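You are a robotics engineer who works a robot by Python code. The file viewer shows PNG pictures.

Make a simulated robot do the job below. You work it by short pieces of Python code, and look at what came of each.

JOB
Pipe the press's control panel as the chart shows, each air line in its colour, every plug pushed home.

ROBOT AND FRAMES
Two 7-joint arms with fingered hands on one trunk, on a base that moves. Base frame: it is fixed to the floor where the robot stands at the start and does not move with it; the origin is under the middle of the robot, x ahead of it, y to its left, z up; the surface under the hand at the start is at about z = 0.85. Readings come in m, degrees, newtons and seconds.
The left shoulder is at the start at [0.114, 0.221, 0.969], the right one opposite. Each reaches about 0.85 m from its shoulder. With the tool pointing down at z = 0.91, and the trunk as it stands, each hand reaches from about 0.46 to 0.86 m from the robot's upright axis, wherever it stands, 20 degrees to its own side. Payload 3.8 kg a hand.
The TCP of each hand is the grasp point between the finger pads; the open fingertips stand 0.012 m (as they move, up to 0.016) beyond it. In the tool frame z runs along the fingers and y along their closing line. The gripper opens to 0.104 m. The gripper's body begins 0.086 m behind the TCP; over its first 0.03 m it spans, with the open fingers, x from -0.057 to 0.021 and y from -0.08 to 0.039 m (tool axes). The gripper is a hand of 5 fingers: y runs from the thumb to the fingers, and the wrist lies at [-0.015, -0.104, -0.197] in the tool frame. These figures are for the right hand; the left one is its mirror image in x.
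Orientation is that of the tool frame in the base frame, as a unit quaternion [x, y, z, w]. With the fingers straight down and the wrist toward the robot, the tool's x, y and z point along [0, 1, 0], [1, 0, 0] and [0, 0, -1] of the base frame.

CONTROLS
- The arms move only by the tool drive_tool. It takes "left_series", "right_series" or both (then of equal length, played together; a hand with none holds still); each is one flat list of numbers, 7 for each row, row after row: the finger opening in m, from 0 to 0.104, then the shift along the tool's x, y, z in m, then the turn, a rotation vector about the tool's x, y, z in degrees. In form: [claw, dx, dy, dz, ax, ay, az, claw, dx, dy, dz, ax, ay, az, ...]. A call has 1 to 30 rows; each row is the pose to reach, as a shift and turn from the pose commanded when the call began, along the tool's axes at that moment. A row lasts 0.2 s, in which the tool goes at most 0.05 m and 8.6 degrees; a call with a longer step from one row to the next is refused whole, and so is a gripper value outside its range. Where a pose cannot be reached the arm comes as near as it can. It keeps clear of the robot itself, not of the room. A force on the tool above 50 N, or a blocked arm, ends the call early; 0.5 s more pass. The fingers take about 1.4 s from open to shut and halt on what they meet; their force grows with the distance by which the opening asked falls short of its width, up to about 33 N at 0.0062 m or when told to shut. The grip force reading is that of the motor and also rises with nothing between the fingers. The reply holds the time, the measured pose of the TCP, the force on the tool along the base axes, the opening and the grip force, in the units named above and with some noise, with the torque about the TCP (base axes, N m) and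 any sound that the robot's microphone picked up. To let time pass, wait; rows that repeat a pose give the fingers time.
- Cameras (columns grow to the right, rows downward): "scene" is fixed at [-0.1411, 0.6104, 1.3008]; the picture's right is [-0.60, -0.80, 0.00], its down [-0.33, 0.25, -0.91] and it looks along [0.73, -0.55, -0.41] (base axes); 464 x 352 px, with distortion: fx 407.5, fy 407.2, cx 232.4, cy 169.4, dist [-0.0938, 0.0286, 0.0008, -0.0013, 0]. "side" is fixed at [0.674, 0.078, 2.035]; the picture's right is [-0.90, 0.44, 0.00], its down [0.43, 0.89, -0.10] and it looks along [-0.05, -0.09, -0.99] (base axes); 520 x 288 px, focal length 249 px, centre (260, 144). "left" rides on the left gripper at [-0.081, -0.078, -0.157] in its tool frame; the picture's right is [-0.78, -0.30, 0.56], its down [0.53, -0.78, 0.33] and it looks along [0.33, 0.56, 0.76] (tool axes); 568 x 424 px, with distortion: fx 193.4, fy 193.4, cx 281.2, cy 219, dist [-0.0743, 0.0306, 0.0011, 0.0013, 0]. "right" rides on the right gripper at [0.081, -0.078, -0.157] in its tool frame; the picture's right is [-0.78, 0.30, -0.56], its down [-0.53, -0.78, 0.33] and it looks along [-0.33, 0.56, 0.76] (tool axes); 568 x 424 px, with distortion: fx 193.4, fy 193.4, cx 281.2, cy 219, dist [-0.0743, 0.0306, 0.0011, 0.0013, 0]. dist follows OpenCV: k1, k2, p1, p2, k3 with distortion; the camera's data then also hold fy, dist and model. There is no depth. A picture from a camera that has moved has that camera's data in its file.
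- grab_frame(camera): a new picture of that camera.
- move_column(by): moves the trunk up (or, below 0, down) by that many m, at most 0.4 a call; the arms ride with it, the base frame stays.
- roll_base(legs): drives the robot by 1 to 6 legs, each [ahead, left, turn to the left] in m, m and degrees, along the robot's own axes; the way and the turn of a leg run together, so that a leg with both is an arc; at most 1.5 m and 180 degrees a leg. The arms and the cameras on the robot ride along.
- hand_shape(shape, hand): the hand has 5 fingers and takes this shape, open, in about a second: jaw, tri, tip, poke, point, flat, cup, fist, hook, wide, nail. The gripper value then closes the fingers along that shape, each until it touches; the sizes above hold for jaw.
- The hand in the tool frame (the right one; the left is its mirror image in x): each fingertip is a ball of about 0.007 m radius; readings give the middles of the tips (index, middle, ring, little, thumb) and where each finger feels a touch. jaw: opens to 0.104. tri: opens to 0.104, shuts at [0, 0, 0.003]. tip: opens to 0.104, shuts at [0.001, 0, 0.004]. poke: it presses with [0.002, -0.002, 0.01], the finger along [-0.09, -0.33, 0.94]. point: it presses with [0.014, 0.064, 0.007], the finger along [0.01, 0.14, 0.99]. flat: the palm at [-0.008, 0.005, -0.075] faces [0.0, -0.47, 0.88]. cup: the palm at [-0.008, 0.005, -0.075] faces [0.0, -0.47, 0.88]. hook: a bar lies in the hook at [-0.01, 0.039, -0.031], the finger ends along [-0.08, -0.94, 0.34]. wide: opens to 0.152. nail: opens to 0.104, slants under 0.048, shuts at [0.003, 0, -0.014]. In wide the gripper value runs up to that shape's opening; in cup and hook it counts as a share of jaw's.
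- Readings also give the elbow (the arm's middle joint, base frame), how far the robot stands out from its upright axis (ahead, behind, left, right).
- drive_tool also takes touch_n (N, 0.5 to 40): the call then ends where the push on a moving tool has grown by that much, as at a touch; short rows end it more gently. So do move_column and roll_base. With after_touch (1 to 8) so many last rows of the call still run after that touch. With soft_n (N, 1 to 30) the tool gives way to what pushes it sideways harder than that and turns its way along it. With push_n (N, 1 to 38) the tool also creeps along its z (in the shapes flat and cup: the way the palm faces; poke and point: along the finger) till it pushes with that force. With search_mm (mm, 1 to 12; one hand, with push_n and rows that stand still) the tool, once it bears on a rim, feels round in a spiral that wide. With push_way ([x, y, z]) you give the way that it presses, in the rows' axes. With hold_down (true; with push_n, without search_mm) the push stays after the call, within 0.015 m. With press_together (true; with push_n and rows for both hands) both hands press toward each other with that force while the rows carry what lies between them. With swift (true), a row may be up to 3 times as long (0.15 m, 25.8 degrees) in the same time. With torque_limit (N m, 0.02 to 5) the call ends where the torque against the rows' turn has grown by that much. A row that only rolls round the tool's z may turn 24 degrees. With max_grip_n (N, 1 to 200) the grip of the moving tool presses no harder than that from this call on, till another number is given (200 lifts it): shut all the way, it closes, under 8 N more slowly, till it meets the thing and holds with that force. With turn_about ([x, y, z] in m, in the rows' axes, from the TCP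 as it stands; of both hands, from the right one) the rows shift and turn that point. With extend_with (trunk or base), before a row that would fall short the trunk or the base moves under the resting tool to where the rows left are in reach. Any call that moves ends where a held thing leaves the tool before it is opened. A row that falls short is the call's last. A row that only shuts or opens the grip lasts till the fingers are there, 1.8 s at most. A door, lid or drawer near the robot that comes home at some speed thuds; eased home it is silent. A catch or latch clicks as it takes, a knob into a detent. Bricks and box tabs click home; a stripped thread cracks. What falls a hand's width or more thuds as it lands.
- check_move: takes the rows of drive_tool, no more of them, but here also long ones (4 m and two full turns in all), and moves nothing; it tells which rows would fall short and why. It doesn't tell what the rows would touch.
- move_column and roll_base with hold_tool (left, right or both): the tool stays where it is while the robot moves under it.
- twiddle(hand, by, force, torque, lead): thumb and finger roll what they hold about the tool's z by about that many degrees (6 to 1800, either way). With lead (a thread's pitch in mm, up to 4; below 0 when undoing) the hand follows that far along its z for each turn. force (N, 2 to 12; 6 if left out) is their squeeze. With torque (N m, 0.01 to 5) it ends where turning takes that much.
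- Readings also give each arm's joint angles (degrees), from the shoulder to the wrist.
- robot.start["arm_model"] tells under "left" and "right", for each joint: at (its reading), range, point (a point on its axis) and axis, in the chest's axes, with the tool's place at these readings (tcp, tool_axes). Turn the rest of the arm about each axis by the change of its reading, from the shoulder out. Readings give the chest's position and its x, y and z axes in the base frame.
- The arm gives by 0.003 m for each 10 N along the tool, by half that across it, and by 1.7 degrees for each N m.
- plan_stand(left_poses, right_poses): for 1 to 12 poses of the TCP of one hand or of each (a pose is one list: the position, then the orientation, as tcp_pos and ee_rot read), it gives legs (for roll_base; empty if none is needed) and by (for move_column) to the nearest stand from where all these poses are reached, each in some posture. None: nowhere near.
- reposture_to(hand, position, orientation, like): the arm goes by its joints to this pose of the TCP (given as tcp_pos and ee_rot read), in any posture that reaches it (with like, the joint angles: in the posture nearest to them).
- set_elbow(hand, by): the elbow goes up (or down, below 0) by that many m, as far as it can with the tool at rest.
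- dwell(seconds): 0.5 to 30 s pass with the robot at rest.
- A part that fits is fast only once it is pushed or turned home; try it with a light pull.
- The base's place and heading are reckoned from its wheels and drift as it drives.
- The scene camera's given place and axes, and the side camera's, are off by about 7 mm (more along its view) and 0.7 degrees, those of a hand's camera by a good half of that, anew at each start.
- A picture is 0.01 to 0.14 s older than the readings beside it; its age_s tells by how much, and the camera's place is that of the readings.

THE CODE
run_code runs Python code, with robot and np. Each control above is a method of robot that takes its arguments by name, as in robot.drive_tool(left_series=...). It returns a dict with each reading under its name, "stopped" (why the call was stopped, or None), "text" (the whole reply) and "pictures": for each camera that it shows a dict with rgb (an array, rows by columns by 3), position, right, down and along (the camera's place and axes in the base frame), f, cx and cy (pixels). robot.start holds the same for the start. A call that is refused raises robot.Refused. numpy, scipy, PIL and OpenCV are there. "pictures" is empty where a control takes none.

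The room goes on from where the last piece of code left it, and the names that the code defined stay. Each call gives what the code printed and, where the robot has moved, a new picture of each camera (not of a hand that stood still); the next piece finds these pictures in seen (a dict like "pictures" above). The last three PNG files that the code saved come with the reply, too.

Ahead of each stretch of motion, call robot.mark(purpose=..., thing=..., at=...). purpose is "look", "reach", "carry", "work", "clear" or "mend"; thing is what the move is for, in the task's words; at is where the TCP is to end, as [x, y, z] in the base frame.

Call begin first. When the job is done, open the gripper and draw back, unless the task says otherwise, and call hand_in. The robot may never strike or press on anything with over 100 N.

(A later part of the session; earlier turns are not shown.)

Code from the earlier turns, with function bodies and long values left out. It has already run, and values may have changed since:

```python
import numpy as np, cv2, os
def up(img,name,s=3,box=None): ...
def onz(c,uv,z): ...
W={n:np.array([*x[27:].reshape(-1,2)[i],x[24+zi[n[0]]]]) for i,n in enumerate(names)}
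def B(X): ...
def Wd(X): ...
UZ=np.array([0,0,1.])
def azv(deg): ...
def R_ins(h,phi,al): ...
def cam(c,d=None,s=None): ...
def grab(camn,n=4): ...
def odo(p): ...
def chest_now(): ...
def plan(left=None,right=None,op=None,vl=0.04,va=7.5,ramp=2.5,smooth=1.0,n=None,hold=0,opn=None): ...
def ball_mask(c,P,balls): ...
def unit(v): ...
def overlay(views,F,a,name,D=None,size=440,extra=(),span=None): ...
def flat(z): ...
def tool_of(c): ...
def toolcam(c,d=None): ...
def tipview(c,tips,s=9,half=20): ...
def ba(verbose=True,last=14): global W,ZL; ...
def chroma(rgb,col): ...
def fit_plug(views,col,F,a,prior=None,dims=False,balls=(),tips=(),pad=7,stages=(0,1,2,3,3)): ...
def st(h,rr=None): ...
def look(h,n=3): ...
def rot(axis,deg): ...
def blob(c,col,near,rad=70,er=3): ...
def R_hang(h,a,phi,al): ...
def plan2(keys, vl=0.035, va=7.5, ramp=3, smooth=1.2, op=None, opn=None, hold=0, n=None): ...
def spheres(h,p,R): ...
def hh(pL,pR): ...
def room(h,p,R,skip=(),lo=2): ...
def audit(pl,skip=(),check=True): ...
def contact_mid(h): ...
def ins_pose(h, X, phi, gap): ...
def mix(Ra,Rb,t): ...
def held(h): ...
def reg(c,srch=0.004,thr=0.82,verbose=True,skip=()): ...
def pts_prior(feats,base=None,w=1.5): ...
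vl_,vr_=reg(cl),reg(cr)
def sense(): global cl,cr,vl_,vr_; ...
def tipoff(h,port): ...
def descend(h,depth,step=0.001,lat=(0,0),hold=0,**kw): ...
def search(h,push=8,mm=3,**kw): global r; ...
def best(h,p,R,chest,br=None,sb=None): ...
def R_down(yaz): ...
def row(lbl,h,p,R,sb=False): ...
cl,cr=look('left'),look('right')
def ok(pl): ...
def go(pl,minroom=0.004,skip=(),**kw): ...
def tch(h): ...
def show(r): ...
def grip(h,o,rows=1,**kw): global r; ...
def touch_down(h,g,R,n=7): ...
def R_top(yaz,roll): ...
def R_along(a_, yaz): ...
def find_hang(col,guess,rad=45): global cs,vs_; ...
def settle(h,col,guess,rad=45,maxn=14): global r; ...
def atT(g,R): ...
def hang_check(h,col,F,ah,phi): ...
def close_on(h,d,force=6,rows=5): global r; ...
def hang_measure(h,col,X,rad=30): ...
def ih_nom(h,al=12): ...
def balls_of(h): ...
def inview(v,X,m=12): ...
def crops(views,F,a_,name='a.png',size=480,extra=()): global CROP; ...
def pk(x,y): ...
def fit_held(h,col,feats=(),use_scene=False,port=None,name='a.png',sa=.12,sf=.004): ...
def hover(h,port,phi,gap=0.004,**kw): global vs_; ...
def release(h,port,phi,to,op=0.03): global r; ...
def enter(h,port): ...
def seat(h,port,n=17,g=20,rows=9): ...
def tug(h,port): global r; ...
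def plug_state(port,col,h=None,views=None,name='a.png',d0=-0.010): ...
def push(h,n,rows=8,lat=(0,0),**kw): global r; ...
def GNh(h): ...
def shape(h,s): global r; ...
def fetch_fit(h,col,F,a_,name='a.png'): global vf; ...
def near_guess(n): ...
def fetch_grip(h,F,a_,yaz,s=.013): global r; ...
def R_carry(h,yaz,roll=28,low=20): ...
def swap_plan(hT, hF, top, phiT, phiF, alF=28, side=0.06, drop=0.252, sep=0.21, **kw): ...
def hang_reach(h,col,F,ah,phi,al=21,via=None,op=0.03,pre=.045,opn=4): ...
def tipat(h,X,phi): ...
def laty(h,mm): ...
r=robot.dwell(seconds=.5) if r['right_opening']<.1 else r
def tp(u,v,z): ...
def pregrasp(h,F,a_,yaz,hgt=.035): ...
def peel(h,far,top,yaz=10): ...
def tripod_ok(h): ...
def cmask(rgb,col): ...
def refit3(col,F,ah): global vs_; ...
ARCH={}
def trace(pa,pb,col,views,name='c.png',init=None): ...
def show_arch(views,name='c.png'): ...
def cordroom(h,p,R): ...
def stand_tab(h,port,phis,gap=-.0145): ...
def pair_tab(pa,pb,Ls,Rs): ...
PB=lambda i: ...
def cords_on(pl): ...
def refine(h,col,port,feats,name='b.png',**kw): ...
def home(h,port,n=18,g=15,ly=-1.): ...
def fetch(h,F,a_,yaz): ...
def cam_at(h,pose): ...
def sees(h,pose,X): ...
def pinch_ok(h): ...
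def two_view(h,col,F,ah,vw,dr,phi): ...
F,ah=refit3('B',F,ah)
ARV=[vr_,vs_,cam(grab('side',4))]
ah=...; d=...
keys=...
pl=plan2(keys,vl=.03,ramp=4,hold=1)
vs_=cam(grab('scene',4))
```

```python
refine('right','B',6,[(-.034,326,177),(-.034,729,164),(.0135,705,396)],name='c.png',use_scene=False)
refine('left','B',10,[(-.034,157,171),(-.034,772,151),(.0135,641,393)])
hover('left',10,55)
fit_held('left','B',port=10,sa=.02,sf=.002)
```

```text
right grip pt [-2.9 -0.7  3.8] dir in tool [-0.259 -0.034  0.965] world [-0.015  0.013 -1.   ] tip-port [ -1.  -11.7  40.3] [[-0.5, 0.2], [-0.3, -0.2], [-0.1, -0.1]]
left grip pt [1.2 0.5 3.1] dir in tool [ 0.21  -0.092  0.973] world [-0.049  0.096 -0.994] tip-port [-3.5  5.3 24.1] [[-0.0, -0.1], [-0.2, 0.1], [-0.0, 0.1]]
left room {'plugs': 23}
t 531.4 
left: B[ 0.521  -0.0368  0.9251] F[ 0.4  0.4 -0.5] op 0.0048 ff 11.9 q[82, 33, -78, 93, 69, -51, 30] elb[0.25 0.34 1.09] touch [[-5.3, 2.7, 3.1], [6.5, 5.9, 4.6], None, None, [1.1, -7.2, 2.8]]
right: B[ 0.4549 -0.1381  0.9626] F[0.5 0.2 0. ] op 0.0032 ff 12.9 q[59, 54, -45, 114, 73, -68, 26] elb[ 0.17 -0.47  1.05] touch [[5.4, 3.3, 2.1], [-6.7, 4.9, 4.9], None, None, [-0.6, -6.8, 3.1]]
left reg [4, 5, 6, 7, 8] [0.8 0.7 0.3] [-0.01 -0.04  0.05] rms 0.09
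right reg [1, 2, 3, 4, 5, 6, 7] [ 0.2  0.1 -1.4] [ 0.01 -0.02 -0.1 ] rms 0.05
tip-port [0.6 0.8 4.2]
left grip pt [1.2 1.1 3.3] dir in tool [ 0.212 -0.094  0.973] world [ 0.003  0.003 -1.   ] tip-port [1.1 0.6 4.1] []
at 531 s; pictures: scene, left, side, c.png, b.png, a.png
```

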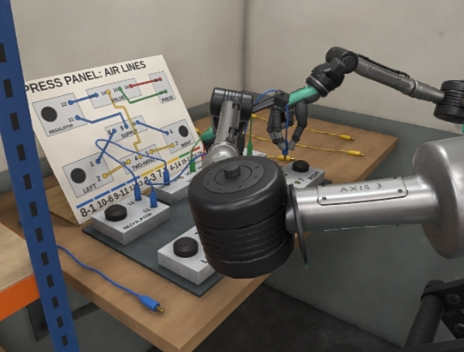

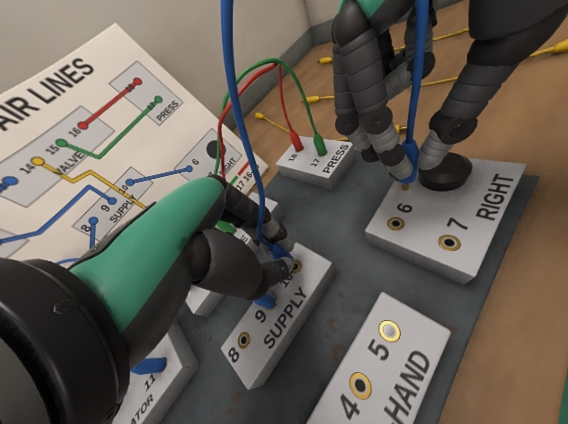

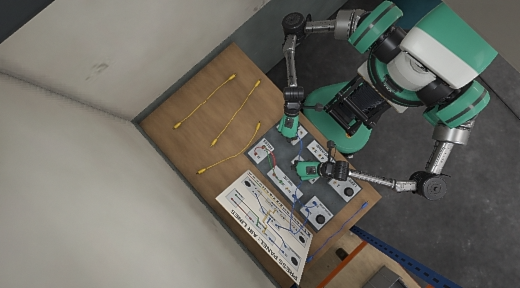

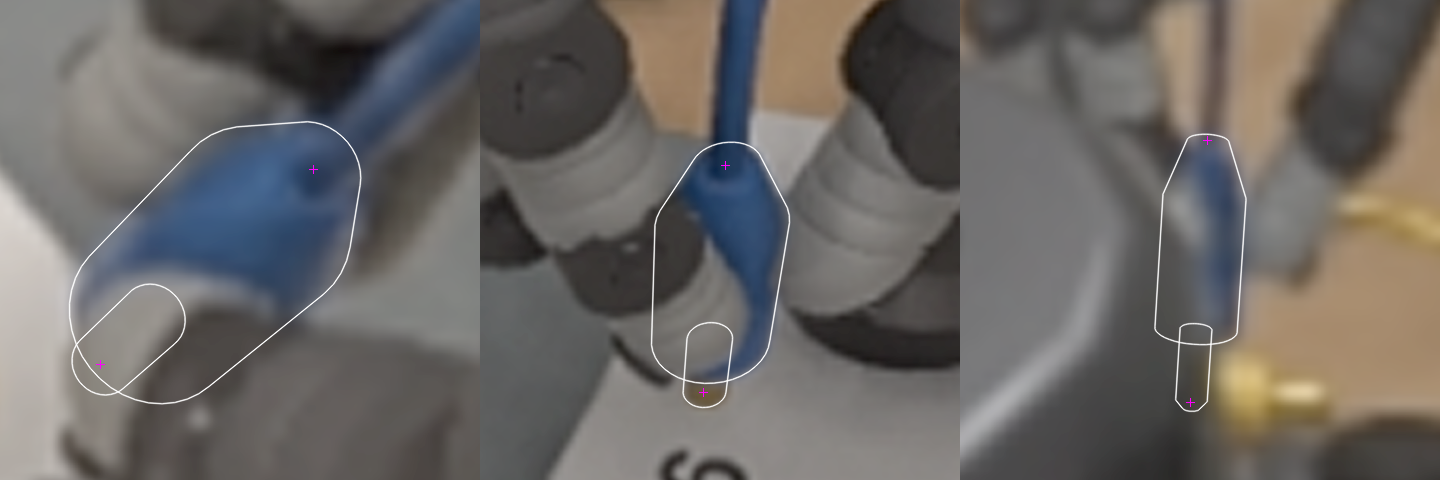

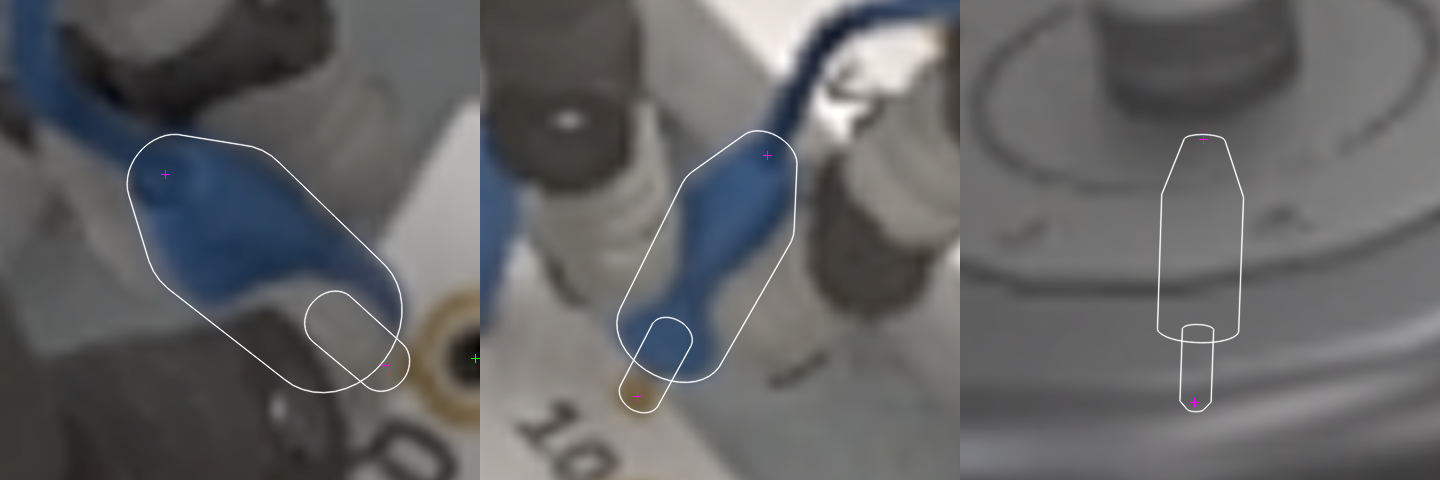

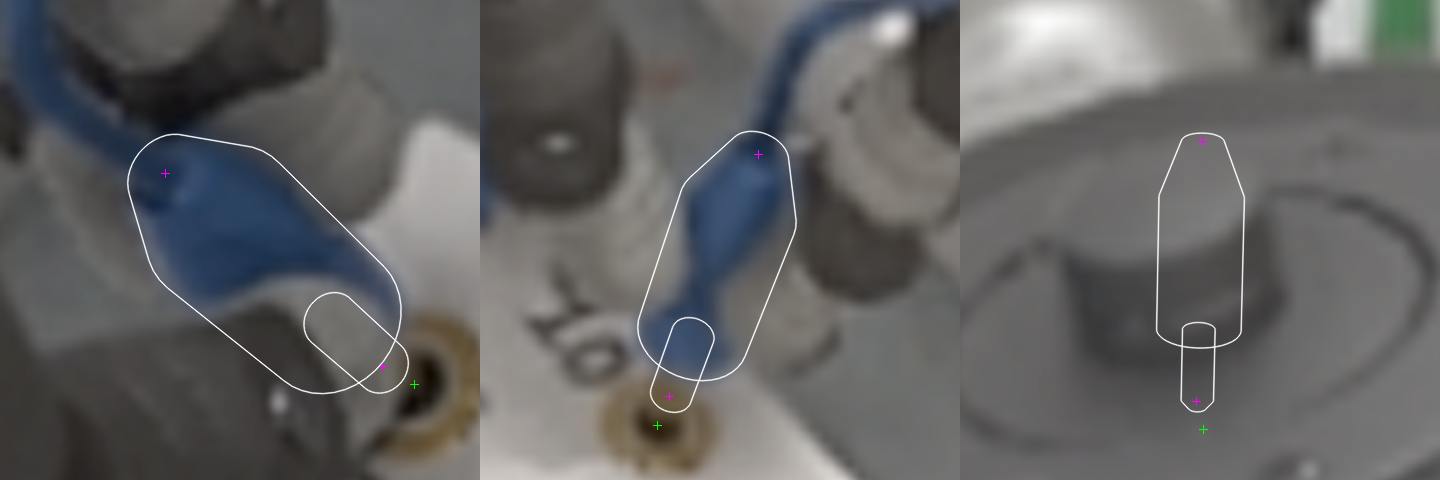

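```python
done=home('left',10); print(done)
if done:
    to=(Wd([.465,.075,.995]),R_ins('left',72,17))
    w=release('left',10,55,to); p,R=st('left')
    w=[(p+UZ*.015+azv(55)*.004,R),(p+UZ*.05+azv(80)*.015,R),(Wd([.495,.015,.995]),mix(R,to[1],.6)),to]
    pl=plan(left=w,right=[tipat('right',PB(6)+[0,-.003,.03],-62),tipat('right',PB(6)+[0,0,.007],-62)],vl=.022,smooth=.7,hold=1); cords_on(pl); print(sees('left',to,W['p6']))
    go(pl,skip=(10,),minroom=0)
    sense(); vs_=cam(grab('scene',4)); plug_state(10,'B',d0=-.014,name='b.png'); fit_held('right','B',port=6,sa=.03,sf=.002)
```

```text
entered [ 1.1 -0.7 -5.6] [ 0.4 -0.2  4.1]  0.0048 [[-5.0, 3.3, 3.0], [7.0, 5.7, 5.6], None, None, [0.9, -7.2, 3.1]]
t 536.0 
left: B[ 0.5195 -0.0365  0.9045] F[ 0.3  3.  15.7] op 0.0029 ff 15.0 q[80, 33, -78, 92, 66, -49, 30] elb[0.25 0.34 1.08] touch [[-5.7, 1.7, -1.1], [8.1, 6.1, 6.0], None, None, [0.7, -6.0, 3.4]]
right: B[ 0.4532 -0.1364  0.9629] F[ 0.3 -1.4  0.4] op 0.0032 ff 12.1 q[59, 54, -45, 114, 73, -68, 26] elb[ 0.17 -0.47  1.05] touch [[4.2, 2.5, 1.8], [-6.1, 4.3, 5.5], None, None, [-1.2, -7.1, 3.4]]
EXTRA ['heard: snap']
depth [  0.5   0.9 -16.4]
tug [ 1.1  1.6 -5.6] [  0.   -0.3 -15.2] 0.0022 []
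True
released 0.0301 None
left cords [0, 5, 20, 38, 67, 80]
right cords [71, 70, 71, 72, 74, 75]
(array([412., 200.]), 'el 54 az 110 dist 0.36')
left room {'blocks': 22, 'plugs': 18}
t 542.0 
left: B[0.4636 0.0742 0.9955] F[-0.5  0.3  0.6] op 0.0312 ff 0.0 q[85, 55, -70, 113, 75, -63, 45] elb[0.19 0.42 1.12]
right: B[ 0.4553 -0.1252  0.9278] F[ 1.1 -0.   0.1] op 0.0011 ff 8.4 q[56, 52, -47, 114, 68, -64, 27] elb[ 0.16 -0.46  1.03] touch [[5.5, 2.9, 2.1], [-6.5, 7.0, 4.3], None, None, [-0.5, -5.1, 2.4]]
left miss [-1.4 -0.8  0.5] 0.36
right miss [-0.   0.6 -1.3] 0.37
left reg [1, 2, 3, 4, 5, 7, 8] [ 0.8 -0.7  0.6] [ 0.01 -0.03 -0.05] rms 0.07
right reg [1, 2, 3, 4, 5, 7] [-0.8 -0.7 -0.1] [ 0.01 -0.02  0.  ] rms 0.05
port 10 face over ring 0.0 mm lean [ 1.9 -0.3]
right grip pt [-2.1  0.6  5.3] dir in tool [-0.257 -0.04   0.965] world [-0.01   0.003 -1.   ] tip-port [0.6 1.1 5.1] []
at 542 s; pictures: scene, right, left, side, b.png, a.png
```

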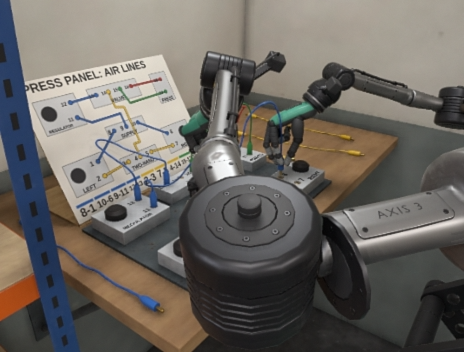

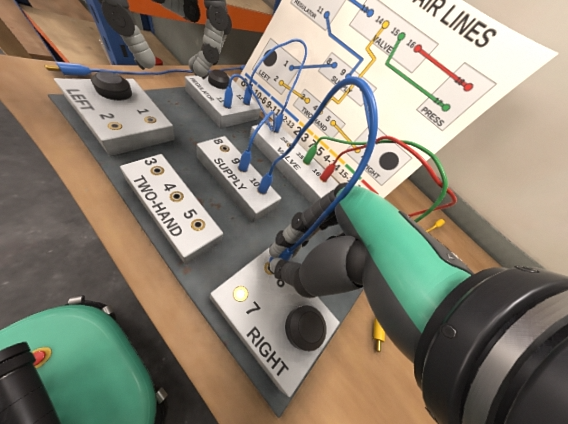

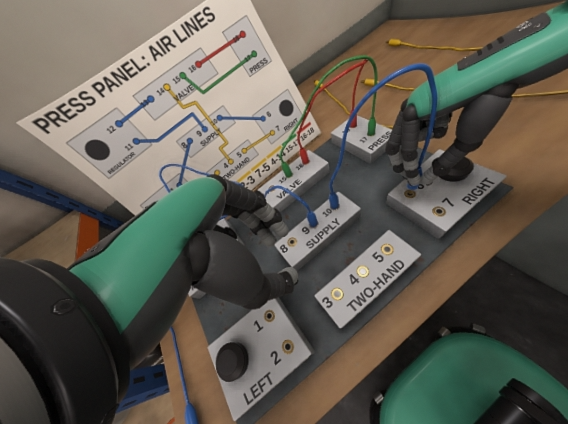

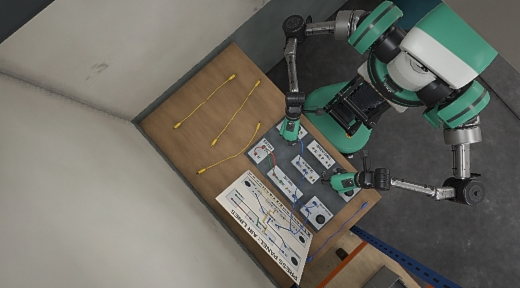

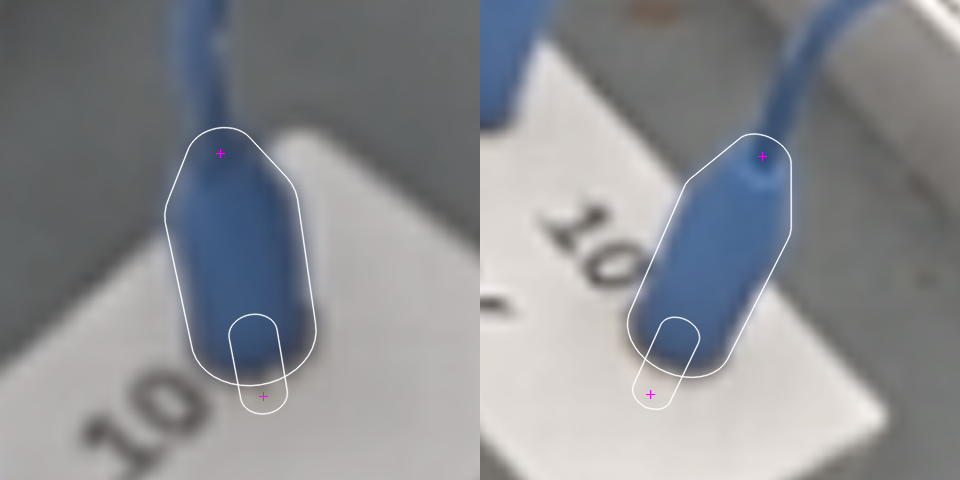

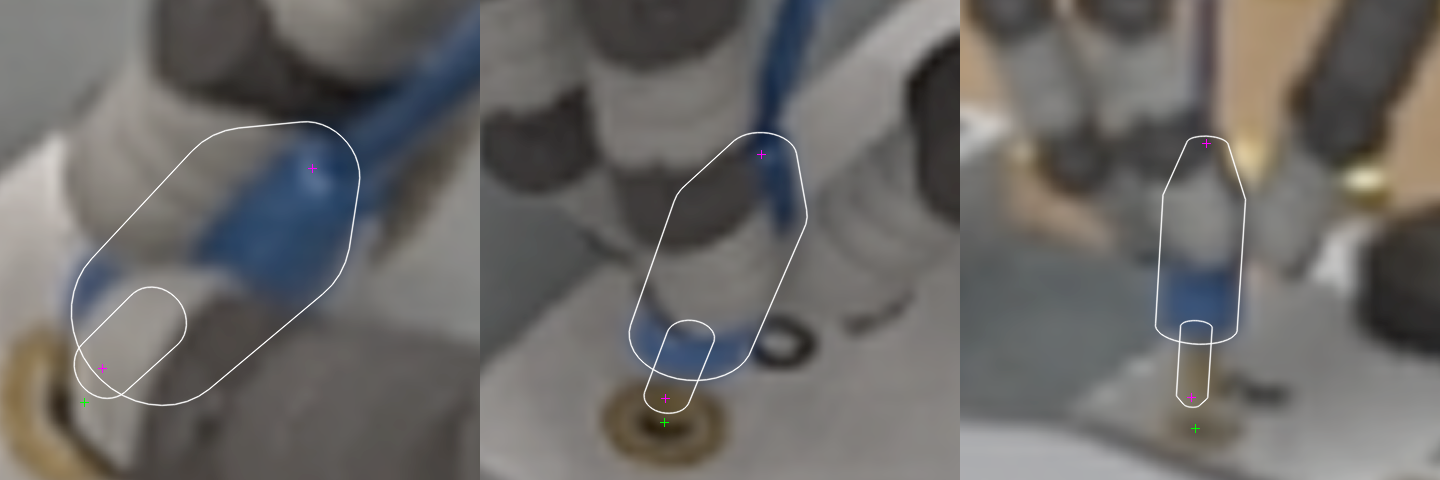

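```python
refine('right','B',6,[(-.034,335,172),(-.034,768,150),(.0135,667,398),(.0135,1197,395)])
print(np.array(r['right_fingertips'])*1e3)
ent=enter('right',6); print(np.array(r['right_fingertips'])*1e3, r['right_finger_force'])
```

```text
right grip pt [-2.6  0.5  4.9] dir in tool [-0.226 -0.045  0.973] world [-0.03   0.029 -0.999] tip-port [0.2 1.3 5.4] [[-0.4, 0.1], [-0.4, -0.4], [0.1, 0.2], [-0.3, 0.2]]
[[  7.6   2.4   2.3]
 [ -7.5   9.9   5.5]
 [-25.5  -4.2 -64.8]
 [-37.2  -6.4 -70. ]
 [  1.1 -10.9   2.9]]
entered [ 1.3 -0.4 -6.3] [ 1.6 -1.6  5.3]  0.0007 [[6.0, 2.4, 1.0], [-6.0, 6.2, 5.0], None, None, [0.3, -5.1, 2.5]]
[[  7.6   0.8   3.1]
 [ -7.5   9.9   5.5]
 [-25.5  -4.2 -64.8]
 [-37.2  -6.4 -70. ]
 [  0.2  -9.4   3. ]] 11.6
at 545 s; pictures: scene, right, side, b.png
```

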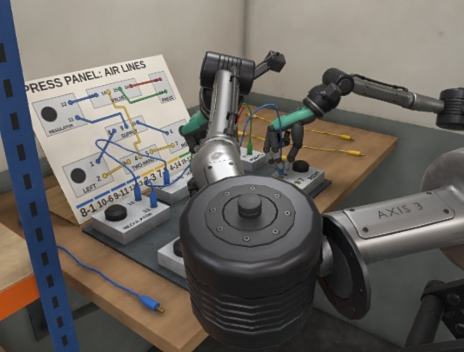

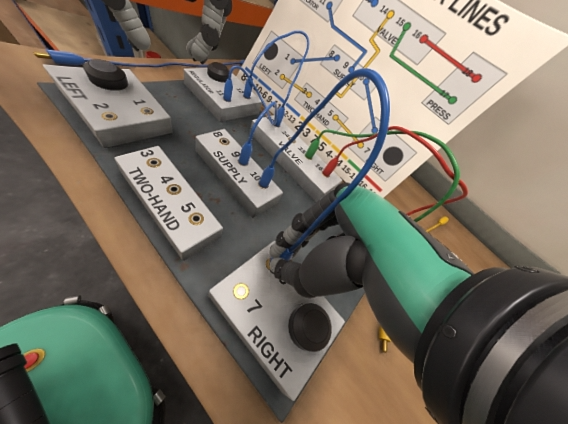

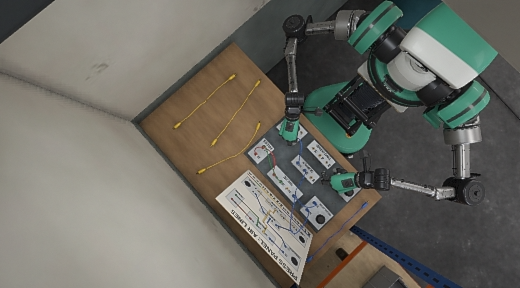

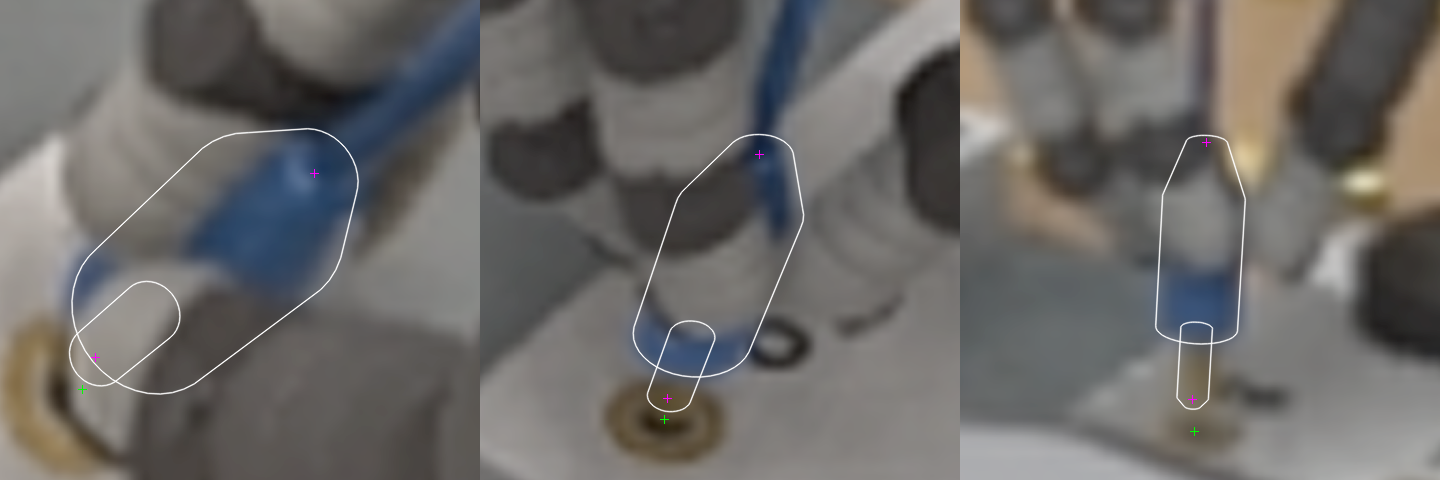

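```python
push('right',18,8,lat=laty('right',-1.),max_grip_n=15); print('depth',tipoff('right',6).round(1)); print(np.array(r['right_fingertips'])*1e3)
if 'snap' in r['text']: done=tug('right',6); print(done)
```

```text
t 547.0 
left: B[0.4633 0.075  0.9984] F[-0.2 -0.4 -0.1] op 0.0312 ff 0.1 q[85, 55, -70, 113, 75, -63, 45] elb[0.19 0.42 1.12]
right: B[ 0.4544 -0.1274  0.9113] F[-0.1 -0.2 17.5] op 0.0015 ff 14.6 q[53, 53, -47, 113, 66, -61, 26] elb[ 0.15 -0.46  1.03] touch [[7.1, 2.0, -1.5], [-5.5, 6.0, 5.8], None, None, [0.0, -6.3, 3.1]]
depth [ -0.5   0.5 -11.6]
[[  7.7   0.9   2.6]
 [ -7.5   9.9   5.5]
 [-25.5  -4.2 -64.8]
 [-37.2  -6.4 -70. ]
 [  1.1 -10.8   3.4]]
at 547 s; pictures: scene, right, side
```

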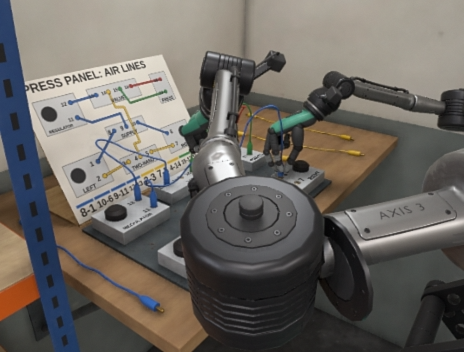

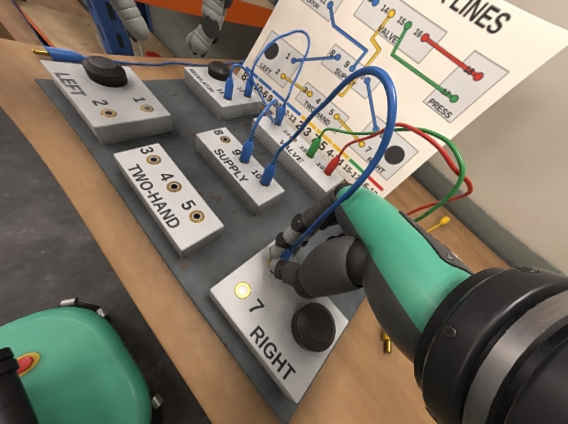

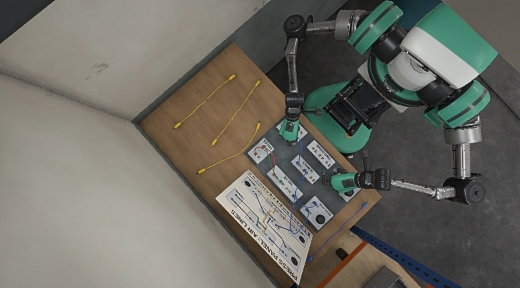

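```python
sense(); vs_=cam(grab('scene',4)); F0,a0=held('right')
crops([vr_,vl_,vs_],W['p6']+UZ*.004,-UZ,'a.png',extra=[W['p6']])
print(B(a0))
```

```text
left reg [1, 2, 3, 4, 5, 7, 8] [-1.  -0.3  0.7] [-0.02 -0.01 -0.06] rms 0.06
right reg [1, 2, 3, 4, 5, 7] [-1.5 -0.2 -1. ] [-0.   -0.05 -0.12] rms 0.06
[-0.0156  0.0329 -0.9993]
at 547 s; pictures: a.png
```

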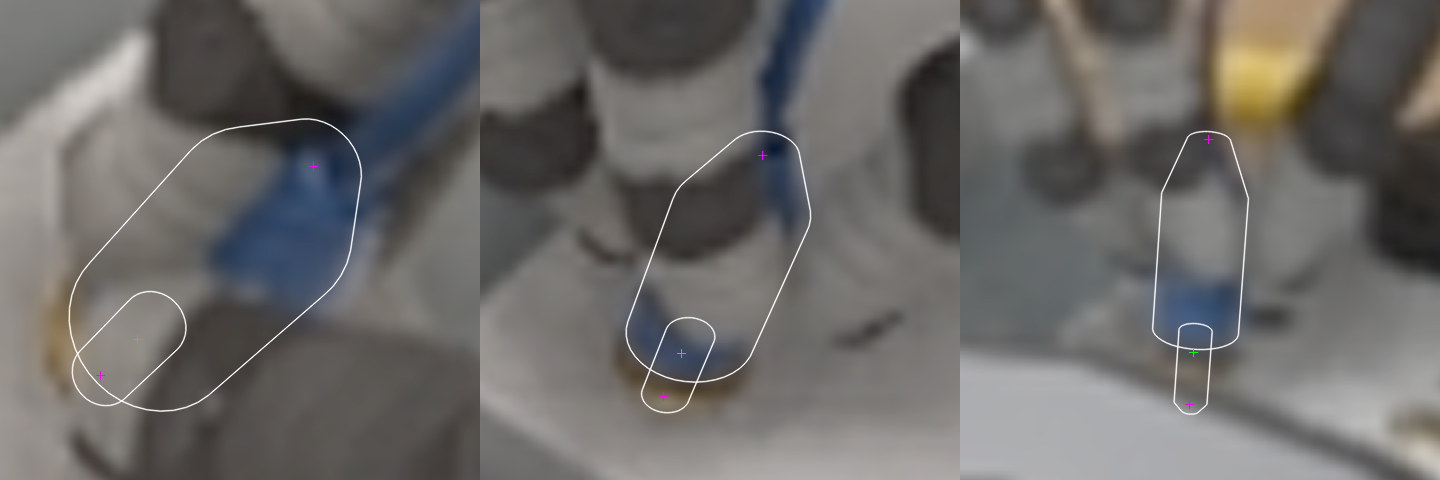

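```python
push('right',21,7,lat=(2*np.cos(np.radians(118)),2*np.sin(np.radians(118))),max_grip_n=16); print('depth',tipoff('right',6).round(1)); print(np.array(r['right_fingertips'])[[0,1,4]]*1e3)
if 'snap' in r['text']: done=tug('right',6); print(done)
```

```text
t 548.7 
left: B[0.4625 0.0745 0.9976] F[ 0.2 -0.6  0. ] op 0.0312 ff 0.1 q[85, 55, -70, 113, 75, -63, 45] elb[0.19 0.42 1.12]
right: B[ 0.4574 -0.1272  0.9044] F[ 0.6 -2.3 21.2] op 0.0019 ff 15.8 q[53, 53, -48, 113, 65, -61, 26] elb[ 0.16 -0.46  1.03] touch [[7.6, 1.9, -1.0], [-6.4, 6.9, 5.2], None, None, [-0.2, -6.1, 3.2]]
EXTRA ['heard: snap']
depth [  2.6   0.7 -18.5]
[[  7.7   0.9   2.6]
 [ -7.6  10.2   4.4]
 [  0.6 -10.    1.8]]
tug [ 0.9 -1.2 -3. ] [  1.2  -0.3 -15.8] 0.0005 []
True
at 551 s; pictures: scene, side
```

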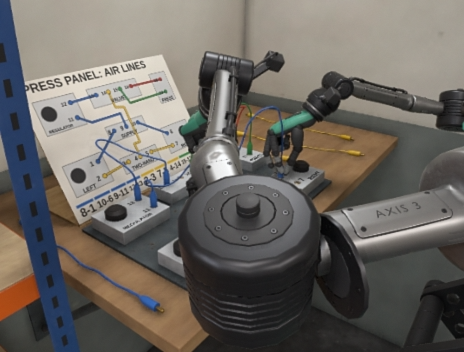

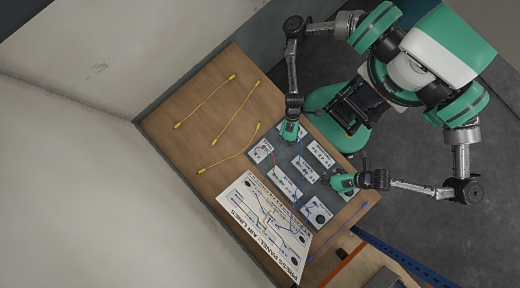

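```python
F,a_=near_guess('B4n'); print(B(F),B(a_)); to=pregrasp('left',F,a_,90,hgt=.06); Rk=to[1]; R0=st('left')[1]
wl=[(Wd([.44,.20,1.0]),mix(R0,Rk,.55)),(Wd([.42,.30,.955]),mix(R0,Rk,.95)),to]
pl=plan(left=wl,vl=.04,smooth=.9,ramp=4,hold=1); audit(pl)
ch=chest_now(); g=pregrasp('left',F,a_,90,hgt=0); print(best('left',*g,ch,-1,False),best('left',*g,ch,-1,True),best('left',*g,ch,1))
Rt=R_carry('left',-10)
for X,t in (([.43,.315,.98],.05),([.45,.305,1.12],.2),([.465,.295,1.25],.4),([.46,.24,1.33],.75),([.44,.16,1.36],1)):
    P=(Wd(X),mix(Rk,Rt,t)); print(X,best('left',*P,ch,-1,False),{k:int(v*1e3) for k,v in room('left',*P).items() if v<.1})
```

```text
[0.4066 0.3175 0.858 ] [-0.9991 -0.0435  0.    ]
left {'wall': 414, 'rack': 69, 'bench': 53, 'blocks': 50, 'chart': 239, 'knob': 52, 'plugs': 95}
hands [173, 180, 183, 191, 205, 226, 251, 258, 271, 279, 280]
left [27, 22, 21, 23, 18, 16, 16]
rows 21 ['every row is in reach']
(np.float64(20.213613499625907), array([ 113.,   53., -127.,  106.,   71.,  -94.,  146.]), array([0.19, 0.42, 1.18])) (np.float64(10.595948563738137), array([-54., 136.,  35., 106.,  81., -83., 149.]), array([0.21, 0.39, 1.23])) (np.float64(20.213613499625907), array([ 113.,   53., -127.,  106., -109.,   94.,  -34.]), array([0.19, 0.42, 1.18]))
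[0.43, 0.315, 0.98] (np.float64(12.98177975720897), array([ 138.,   50., -134.,  109.,   82., -100.,  135.]), array([0.17, 0.41, 1.26])) {'rack': 60, 'knob': 95}
[0.45, 0.305, 1.12] (np.float64(10.774451889416095), array([ 156.,   43., -136.,  105.,   87., -101.,  115.]), array([0.14, 0.39, 1.33])) {'rack': 53}
[0.465, 0.295, 1.25] (np.float64(11.356444813628828), array([ 159.,   44., -122.,   98.,   78., -104.,   87.]), array([0.12, 0.39, 1.34])) {'rack': 56}
[0.46, 0.24, 1.33] (np.float64(17.765864004182983), array([151.,  50., -98., 103.,  69., -97.,  57.]), array([0.13, 0.41, 1.31])) {}
[0.44, 0.16, 1.36] (np.float64(23.017777415305883), array([143.,  48., -81., 106.,  70., -92.,  41.]), array([0.15, 0.4 , 1.31])) {}
at 551 s; pictures: scene, side
```

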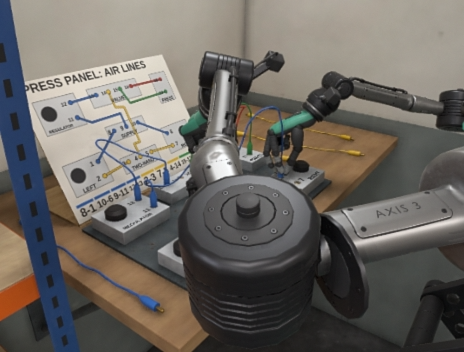

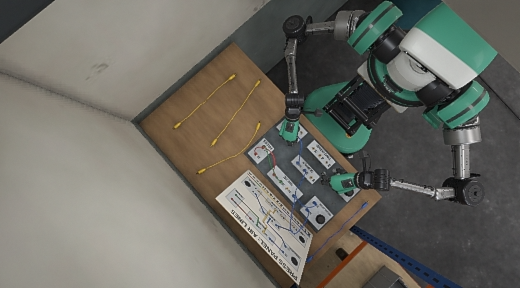

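```python
WAITR=(Wd([.425,-.015,1.10]),R_ins('right',-80,21))
w=release('right',6,-62,WAITR); R1=w[0][1]
wr=w[:2]+[(Wd([.445,-.185,1.03]),mix(R1,WAITR[1],.3)),(Wd([.425,-.13,1.11]),mix(R1,WAITR[1],.7)),WAITR]
pl=plan(right=wr,left=wl,vl=.035,smooth=.9,ramp=4,hold=1); audit(pl,skip=(6,),check=False)
robot.mark(purpose='reach',thing='plug of the last blue air line',at=odo(to[0]-UZ*.06))
go(pl,skip=(6,),minroom=0)
shape('left','nail')
sense(); vs_=cam(grab('scene',4)); plug_state(6,'B',d0=-.014,name='b.png',views=[vs_])
F,a_=fetch_fit('left','B',F,a_)
```

```text
released 0.0312 None
left {'wall': 414, 'rack': 69, 'bench': 53, 'blocks': 50, 'chart': 240, 'knob': 52, 'plugs': 95}
right {'wall': 354, 'rack': 381, 'bench': 57, 'blocks': 22, 'chart': 204, 'knob': 27, 'plugs': 73}
hands [171, 183, 197, 213, 230, 235, 229, 220, 187, 171, 170]
left [28, 22, 21, 23, 18, 15, 16]
right [32, 31, 27, 25, 26, 28, 28]
right room {'blocks': 22, 'knob': 27}
t 557.9 
left: B[0.4161 0.321  0.9061] F[-0.8 -0.5  0.9] op 0.0312 ff 0.0 q[97, 60, -96, 108, 63, -112, 137] elb[0.17 0.44 1.14]
right: B[ 0.4253 -0.0155  1.1054] F[ 0.1 -0.3  0.3] op 0.0312 ff 0.1 q[83, 32, -50, 115, 64, -91, 68] elb[ 0.26 -0.38  1.1 ]
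left miss [-0.8  2.6  2.6] 0.16
right miss [ 0.3 -0.5  5.4] 0.46
left no ports
right reg [2, 3, 4, 5, 7] [-1.  -1.1 -0.3] [-0.03 -0.02 -0.09] rms 0.07
port 6 face over ring 184.1 mm lean [-1.3 -0.7]
plug [0.4112 0.3167 0.858 ] az 179.4 in tool [-3.2 -4.9 63.3]
at 559 s; pictures: scene, right, left, side, b.png, a.png
```

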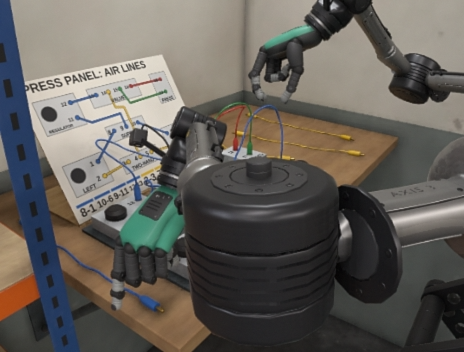

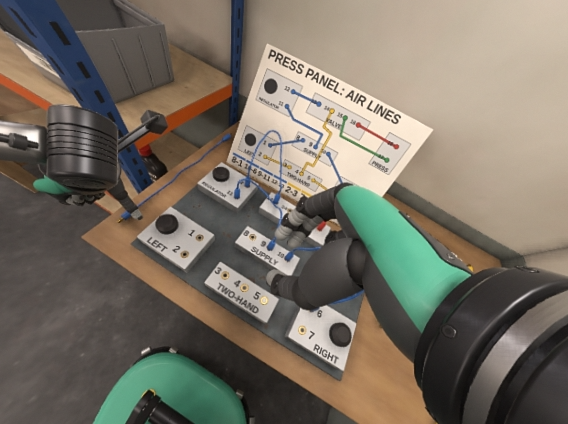

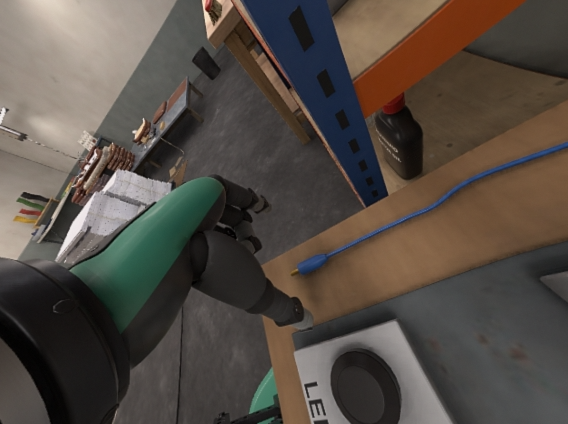

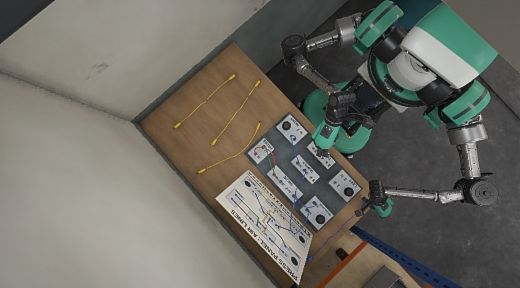

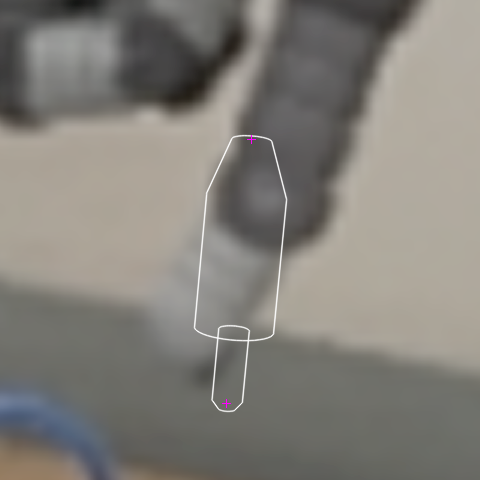

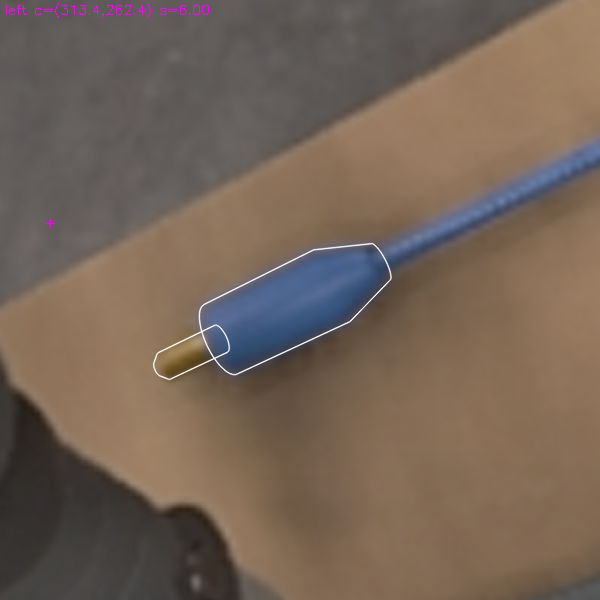

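```python
print('plate edge',B(onz(vf,np.array([[340.,318],[480,268]]),.855)))
got=fetch('left',F,a_,90); print(got,pinch_ok('left'))
p,R=st('left'); Rt=R_carry('left',-10)
wp=[(Wd(X),mix(R,Rt,t)) for X,t in (([.43,.317,.98],.10),([.45,.315,1.12],.27),([.462,.31,1.26],.47),([.455,.25,1.335],.78),([.435,.165,1.36],1))]
pl=plan(left=wp,vl=.028,ramp=6); audit(pl)
```

```text
plate edge [[0.4329 0.2578 0.855 ]
 [0.548  0.2574 0.855 ]]
op 0.0294
touch [ 0.8  1.2 -1.1] [ 0.2 -0.2  0.3]
t 565.4 
left: B[0.4217 0.3159 0.844 ] F[-0.2  0.8  2.6] op 0.0104 ff 5.5 q[90, 58, -99, 106, 57, -104, 138] elb[0.18 0.43 1.12] touch [[-4.4, 8.3, -12.1], None, None, None, [-2.4, -8.2, -15.6]]
right: B[ 0.4234 -0.0155  1.1058] F[0.3 0.3 0.2] op 0.0312 ff 0.0 q[83, 32, -50, 115, 64, -91, 68] elb[ 0.26 -0.38  1.1 ]
t 566.8 
left: B[0.4233 0.3148 0.8771] F[-0.7 -0.2 -0.3] op 0.0097 ff 4.8 q[92, 59, -96, 107, 59, -108, 136] elb[0.18 0.43 1.13] touch [[-2.7, 5.7, -14.7], None, None, None, [-2.7, -8.4, -14.8]]
right: B[ 0.4235 -0.0155  1.1057] F[-0.1  0.   0.6] op 0.0312 ff 0.1 q[83, 32, -50, 115, 64, -91, 68] elb[ 0.26 -0.38  1.1 ]
True True
left {'wall': 412, 'rack': 46, 'bench': 27, 'blocks': 33, 'chart': 235, 'knob': 38, 'plugs': 145}
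hands [169, 167, 166, 173, 156, 141, 137, 146, 156, 137, 124, 114, 112, 114]
left [18, 16, 17, 15, 15, 16, 17, 19, 21, 22]
rows 28 ['every row is in reach']
at 567 s; pictures: scene, left, side
```

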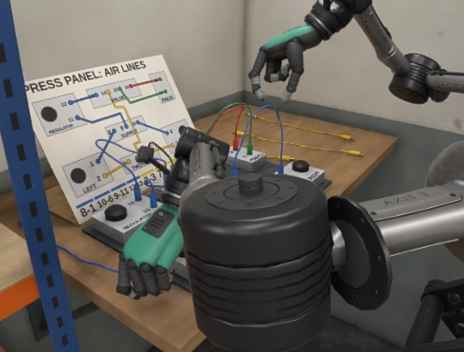

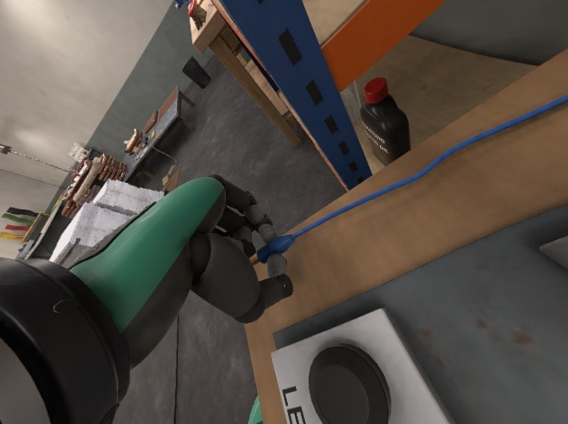

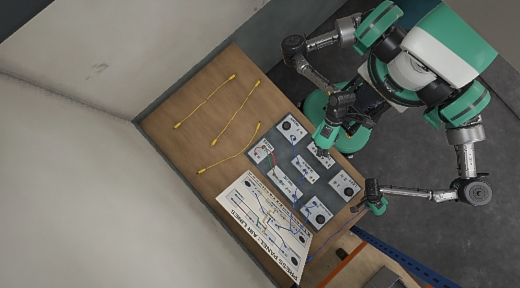

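```python
robot.mark(purpose='carry',thing='blue air line for 8-1',at=odo(wp[-1][0]))
go(pl,minroom=.012)
F,ah=hang_measure('right','B',Wd([.437,.11,1.03]),rad=35); up(cr['rgb'],'c.png',2)
```

```text
left room {'bench': 27}
t 572.7 
left: B[0.4352 0.1645 1.3608] F[-0.1 -1.1 -0.5] op 0.0096 ff 4.6 q[149, 50, -88, 107, 73, -88, 42] elb[0.13 0.41 1.32] touch [[-2.9, 5.5, -13.8], None, None, None, [-3.0, -7.5, -15.0]]
right: B[ 0.4236 -0.0154  1.1057] F[-0.3  0.3 -0.7] op 0.0312 ff 0.1 q[83, 32, -50, 115, 64, -91, 68] elb[ 0.26 -0.38  1.1 ]
left miss [ 0.2 -0.5  0.8] 0.14
settled after 8 [187.6 209.4] t 581.1
left reg [1, 8, 14] [-0.3  0.6  0.2] [-0.02 -0.02  0.01] rms 0.04
right reg [3, 4, 5, 7] [-1.  -1.2 -0.3] [-0.03 -0.01 -0.05] rms 0.09
blob [0.4421 0.1313 1.0231] score 4.8
face [0.4432 0.1334 1.0046] [ 0.008   0.0419 -0.9991]
at 581 s; pictures: scene, left, side, b.png, c.png
```

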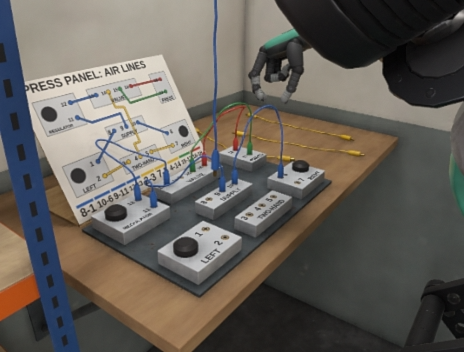

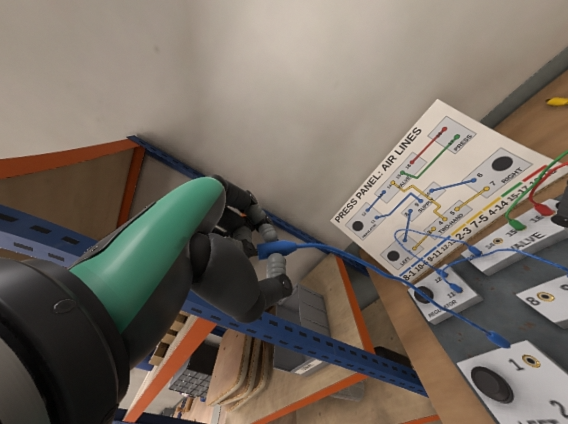

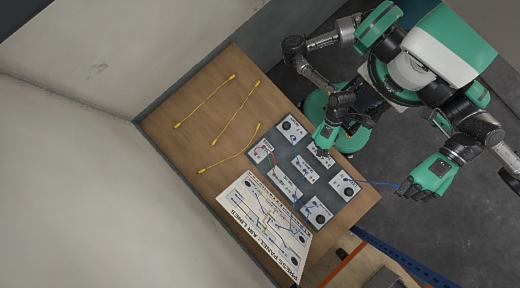

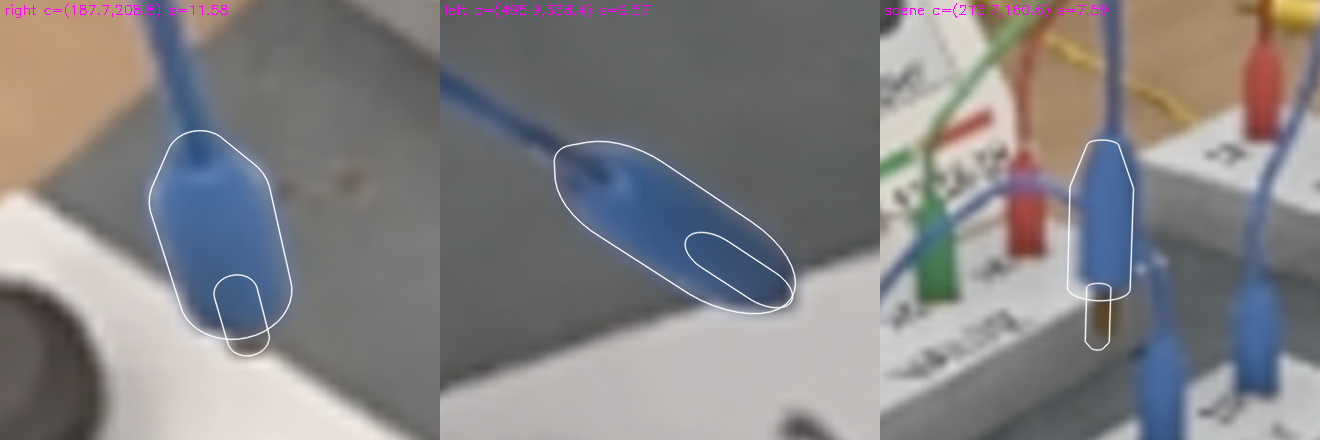

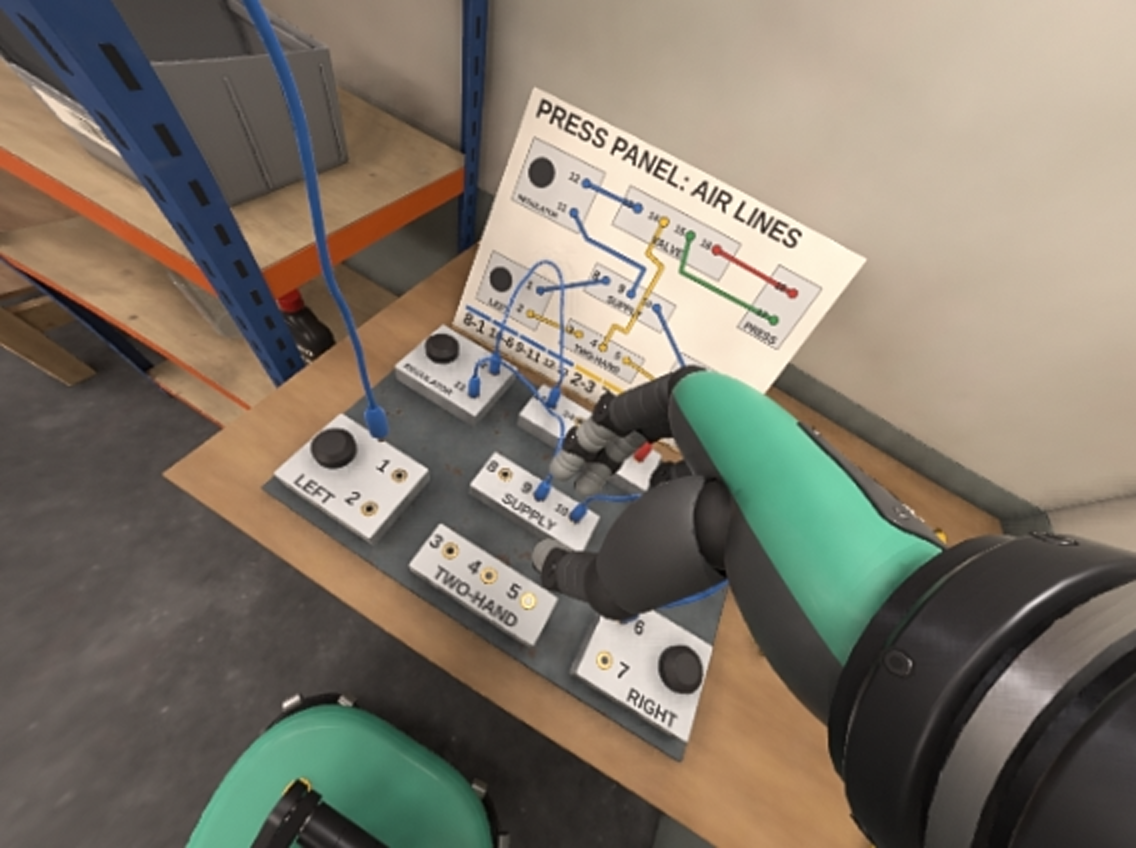

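```python
F,ah=refit3('B',F,ah); plug_state(6,'B',d0=-.014,name='c.png',views=[vs_])
ah=unit(ah*.6-UZ*.4)
F2,a2,d=hang_reach('right','B',F,ah,-80)
```

```text
face [0.4421 0.1325 1.0077] [ 0.0258  0.0489 -0.9985]
port 6 face over ring -0.0 mm lean [1.7 0.5]
t 583.1 
left: B[0.4344 0.1663 1.3599] F[-0.1 -0.2  0. ] op 0.0095 ff 5.1 q[149, 50, -88, 107, 73, -88, 42] elb[0.13 0.41 1.32] touch [[-2.9, 5.4, -14.1], None, None, None, [-3.9, -7.9, -14.9]]
right: B[0.4435 0.1298 1.0278] F[ 0.2 -0.1 -0.1] op 0.0312 ff 0.1 q[81, 11, -65, 100, 46, -82, 75] elb[ 0.28 -0.27  1.08]
right miss [ 2.5 -0.8 -0. ] 0.44
left reg [14] [-0.   0.5 -0.1] [-0.01 -0.01  0.01] rms 0.02
right reg [1, 2, 3, 4, 5, 7] [-2.  -1.   0.9] [-0.02 -0.03 -0.08] rms 0.09
plug vs pinch: out -0.3 y 0.7 up -0.8 moved [ 1.9 -0.6 -0. ]
at 583 s; pictures: scene, right, side, b.png, c.png, a.png
```

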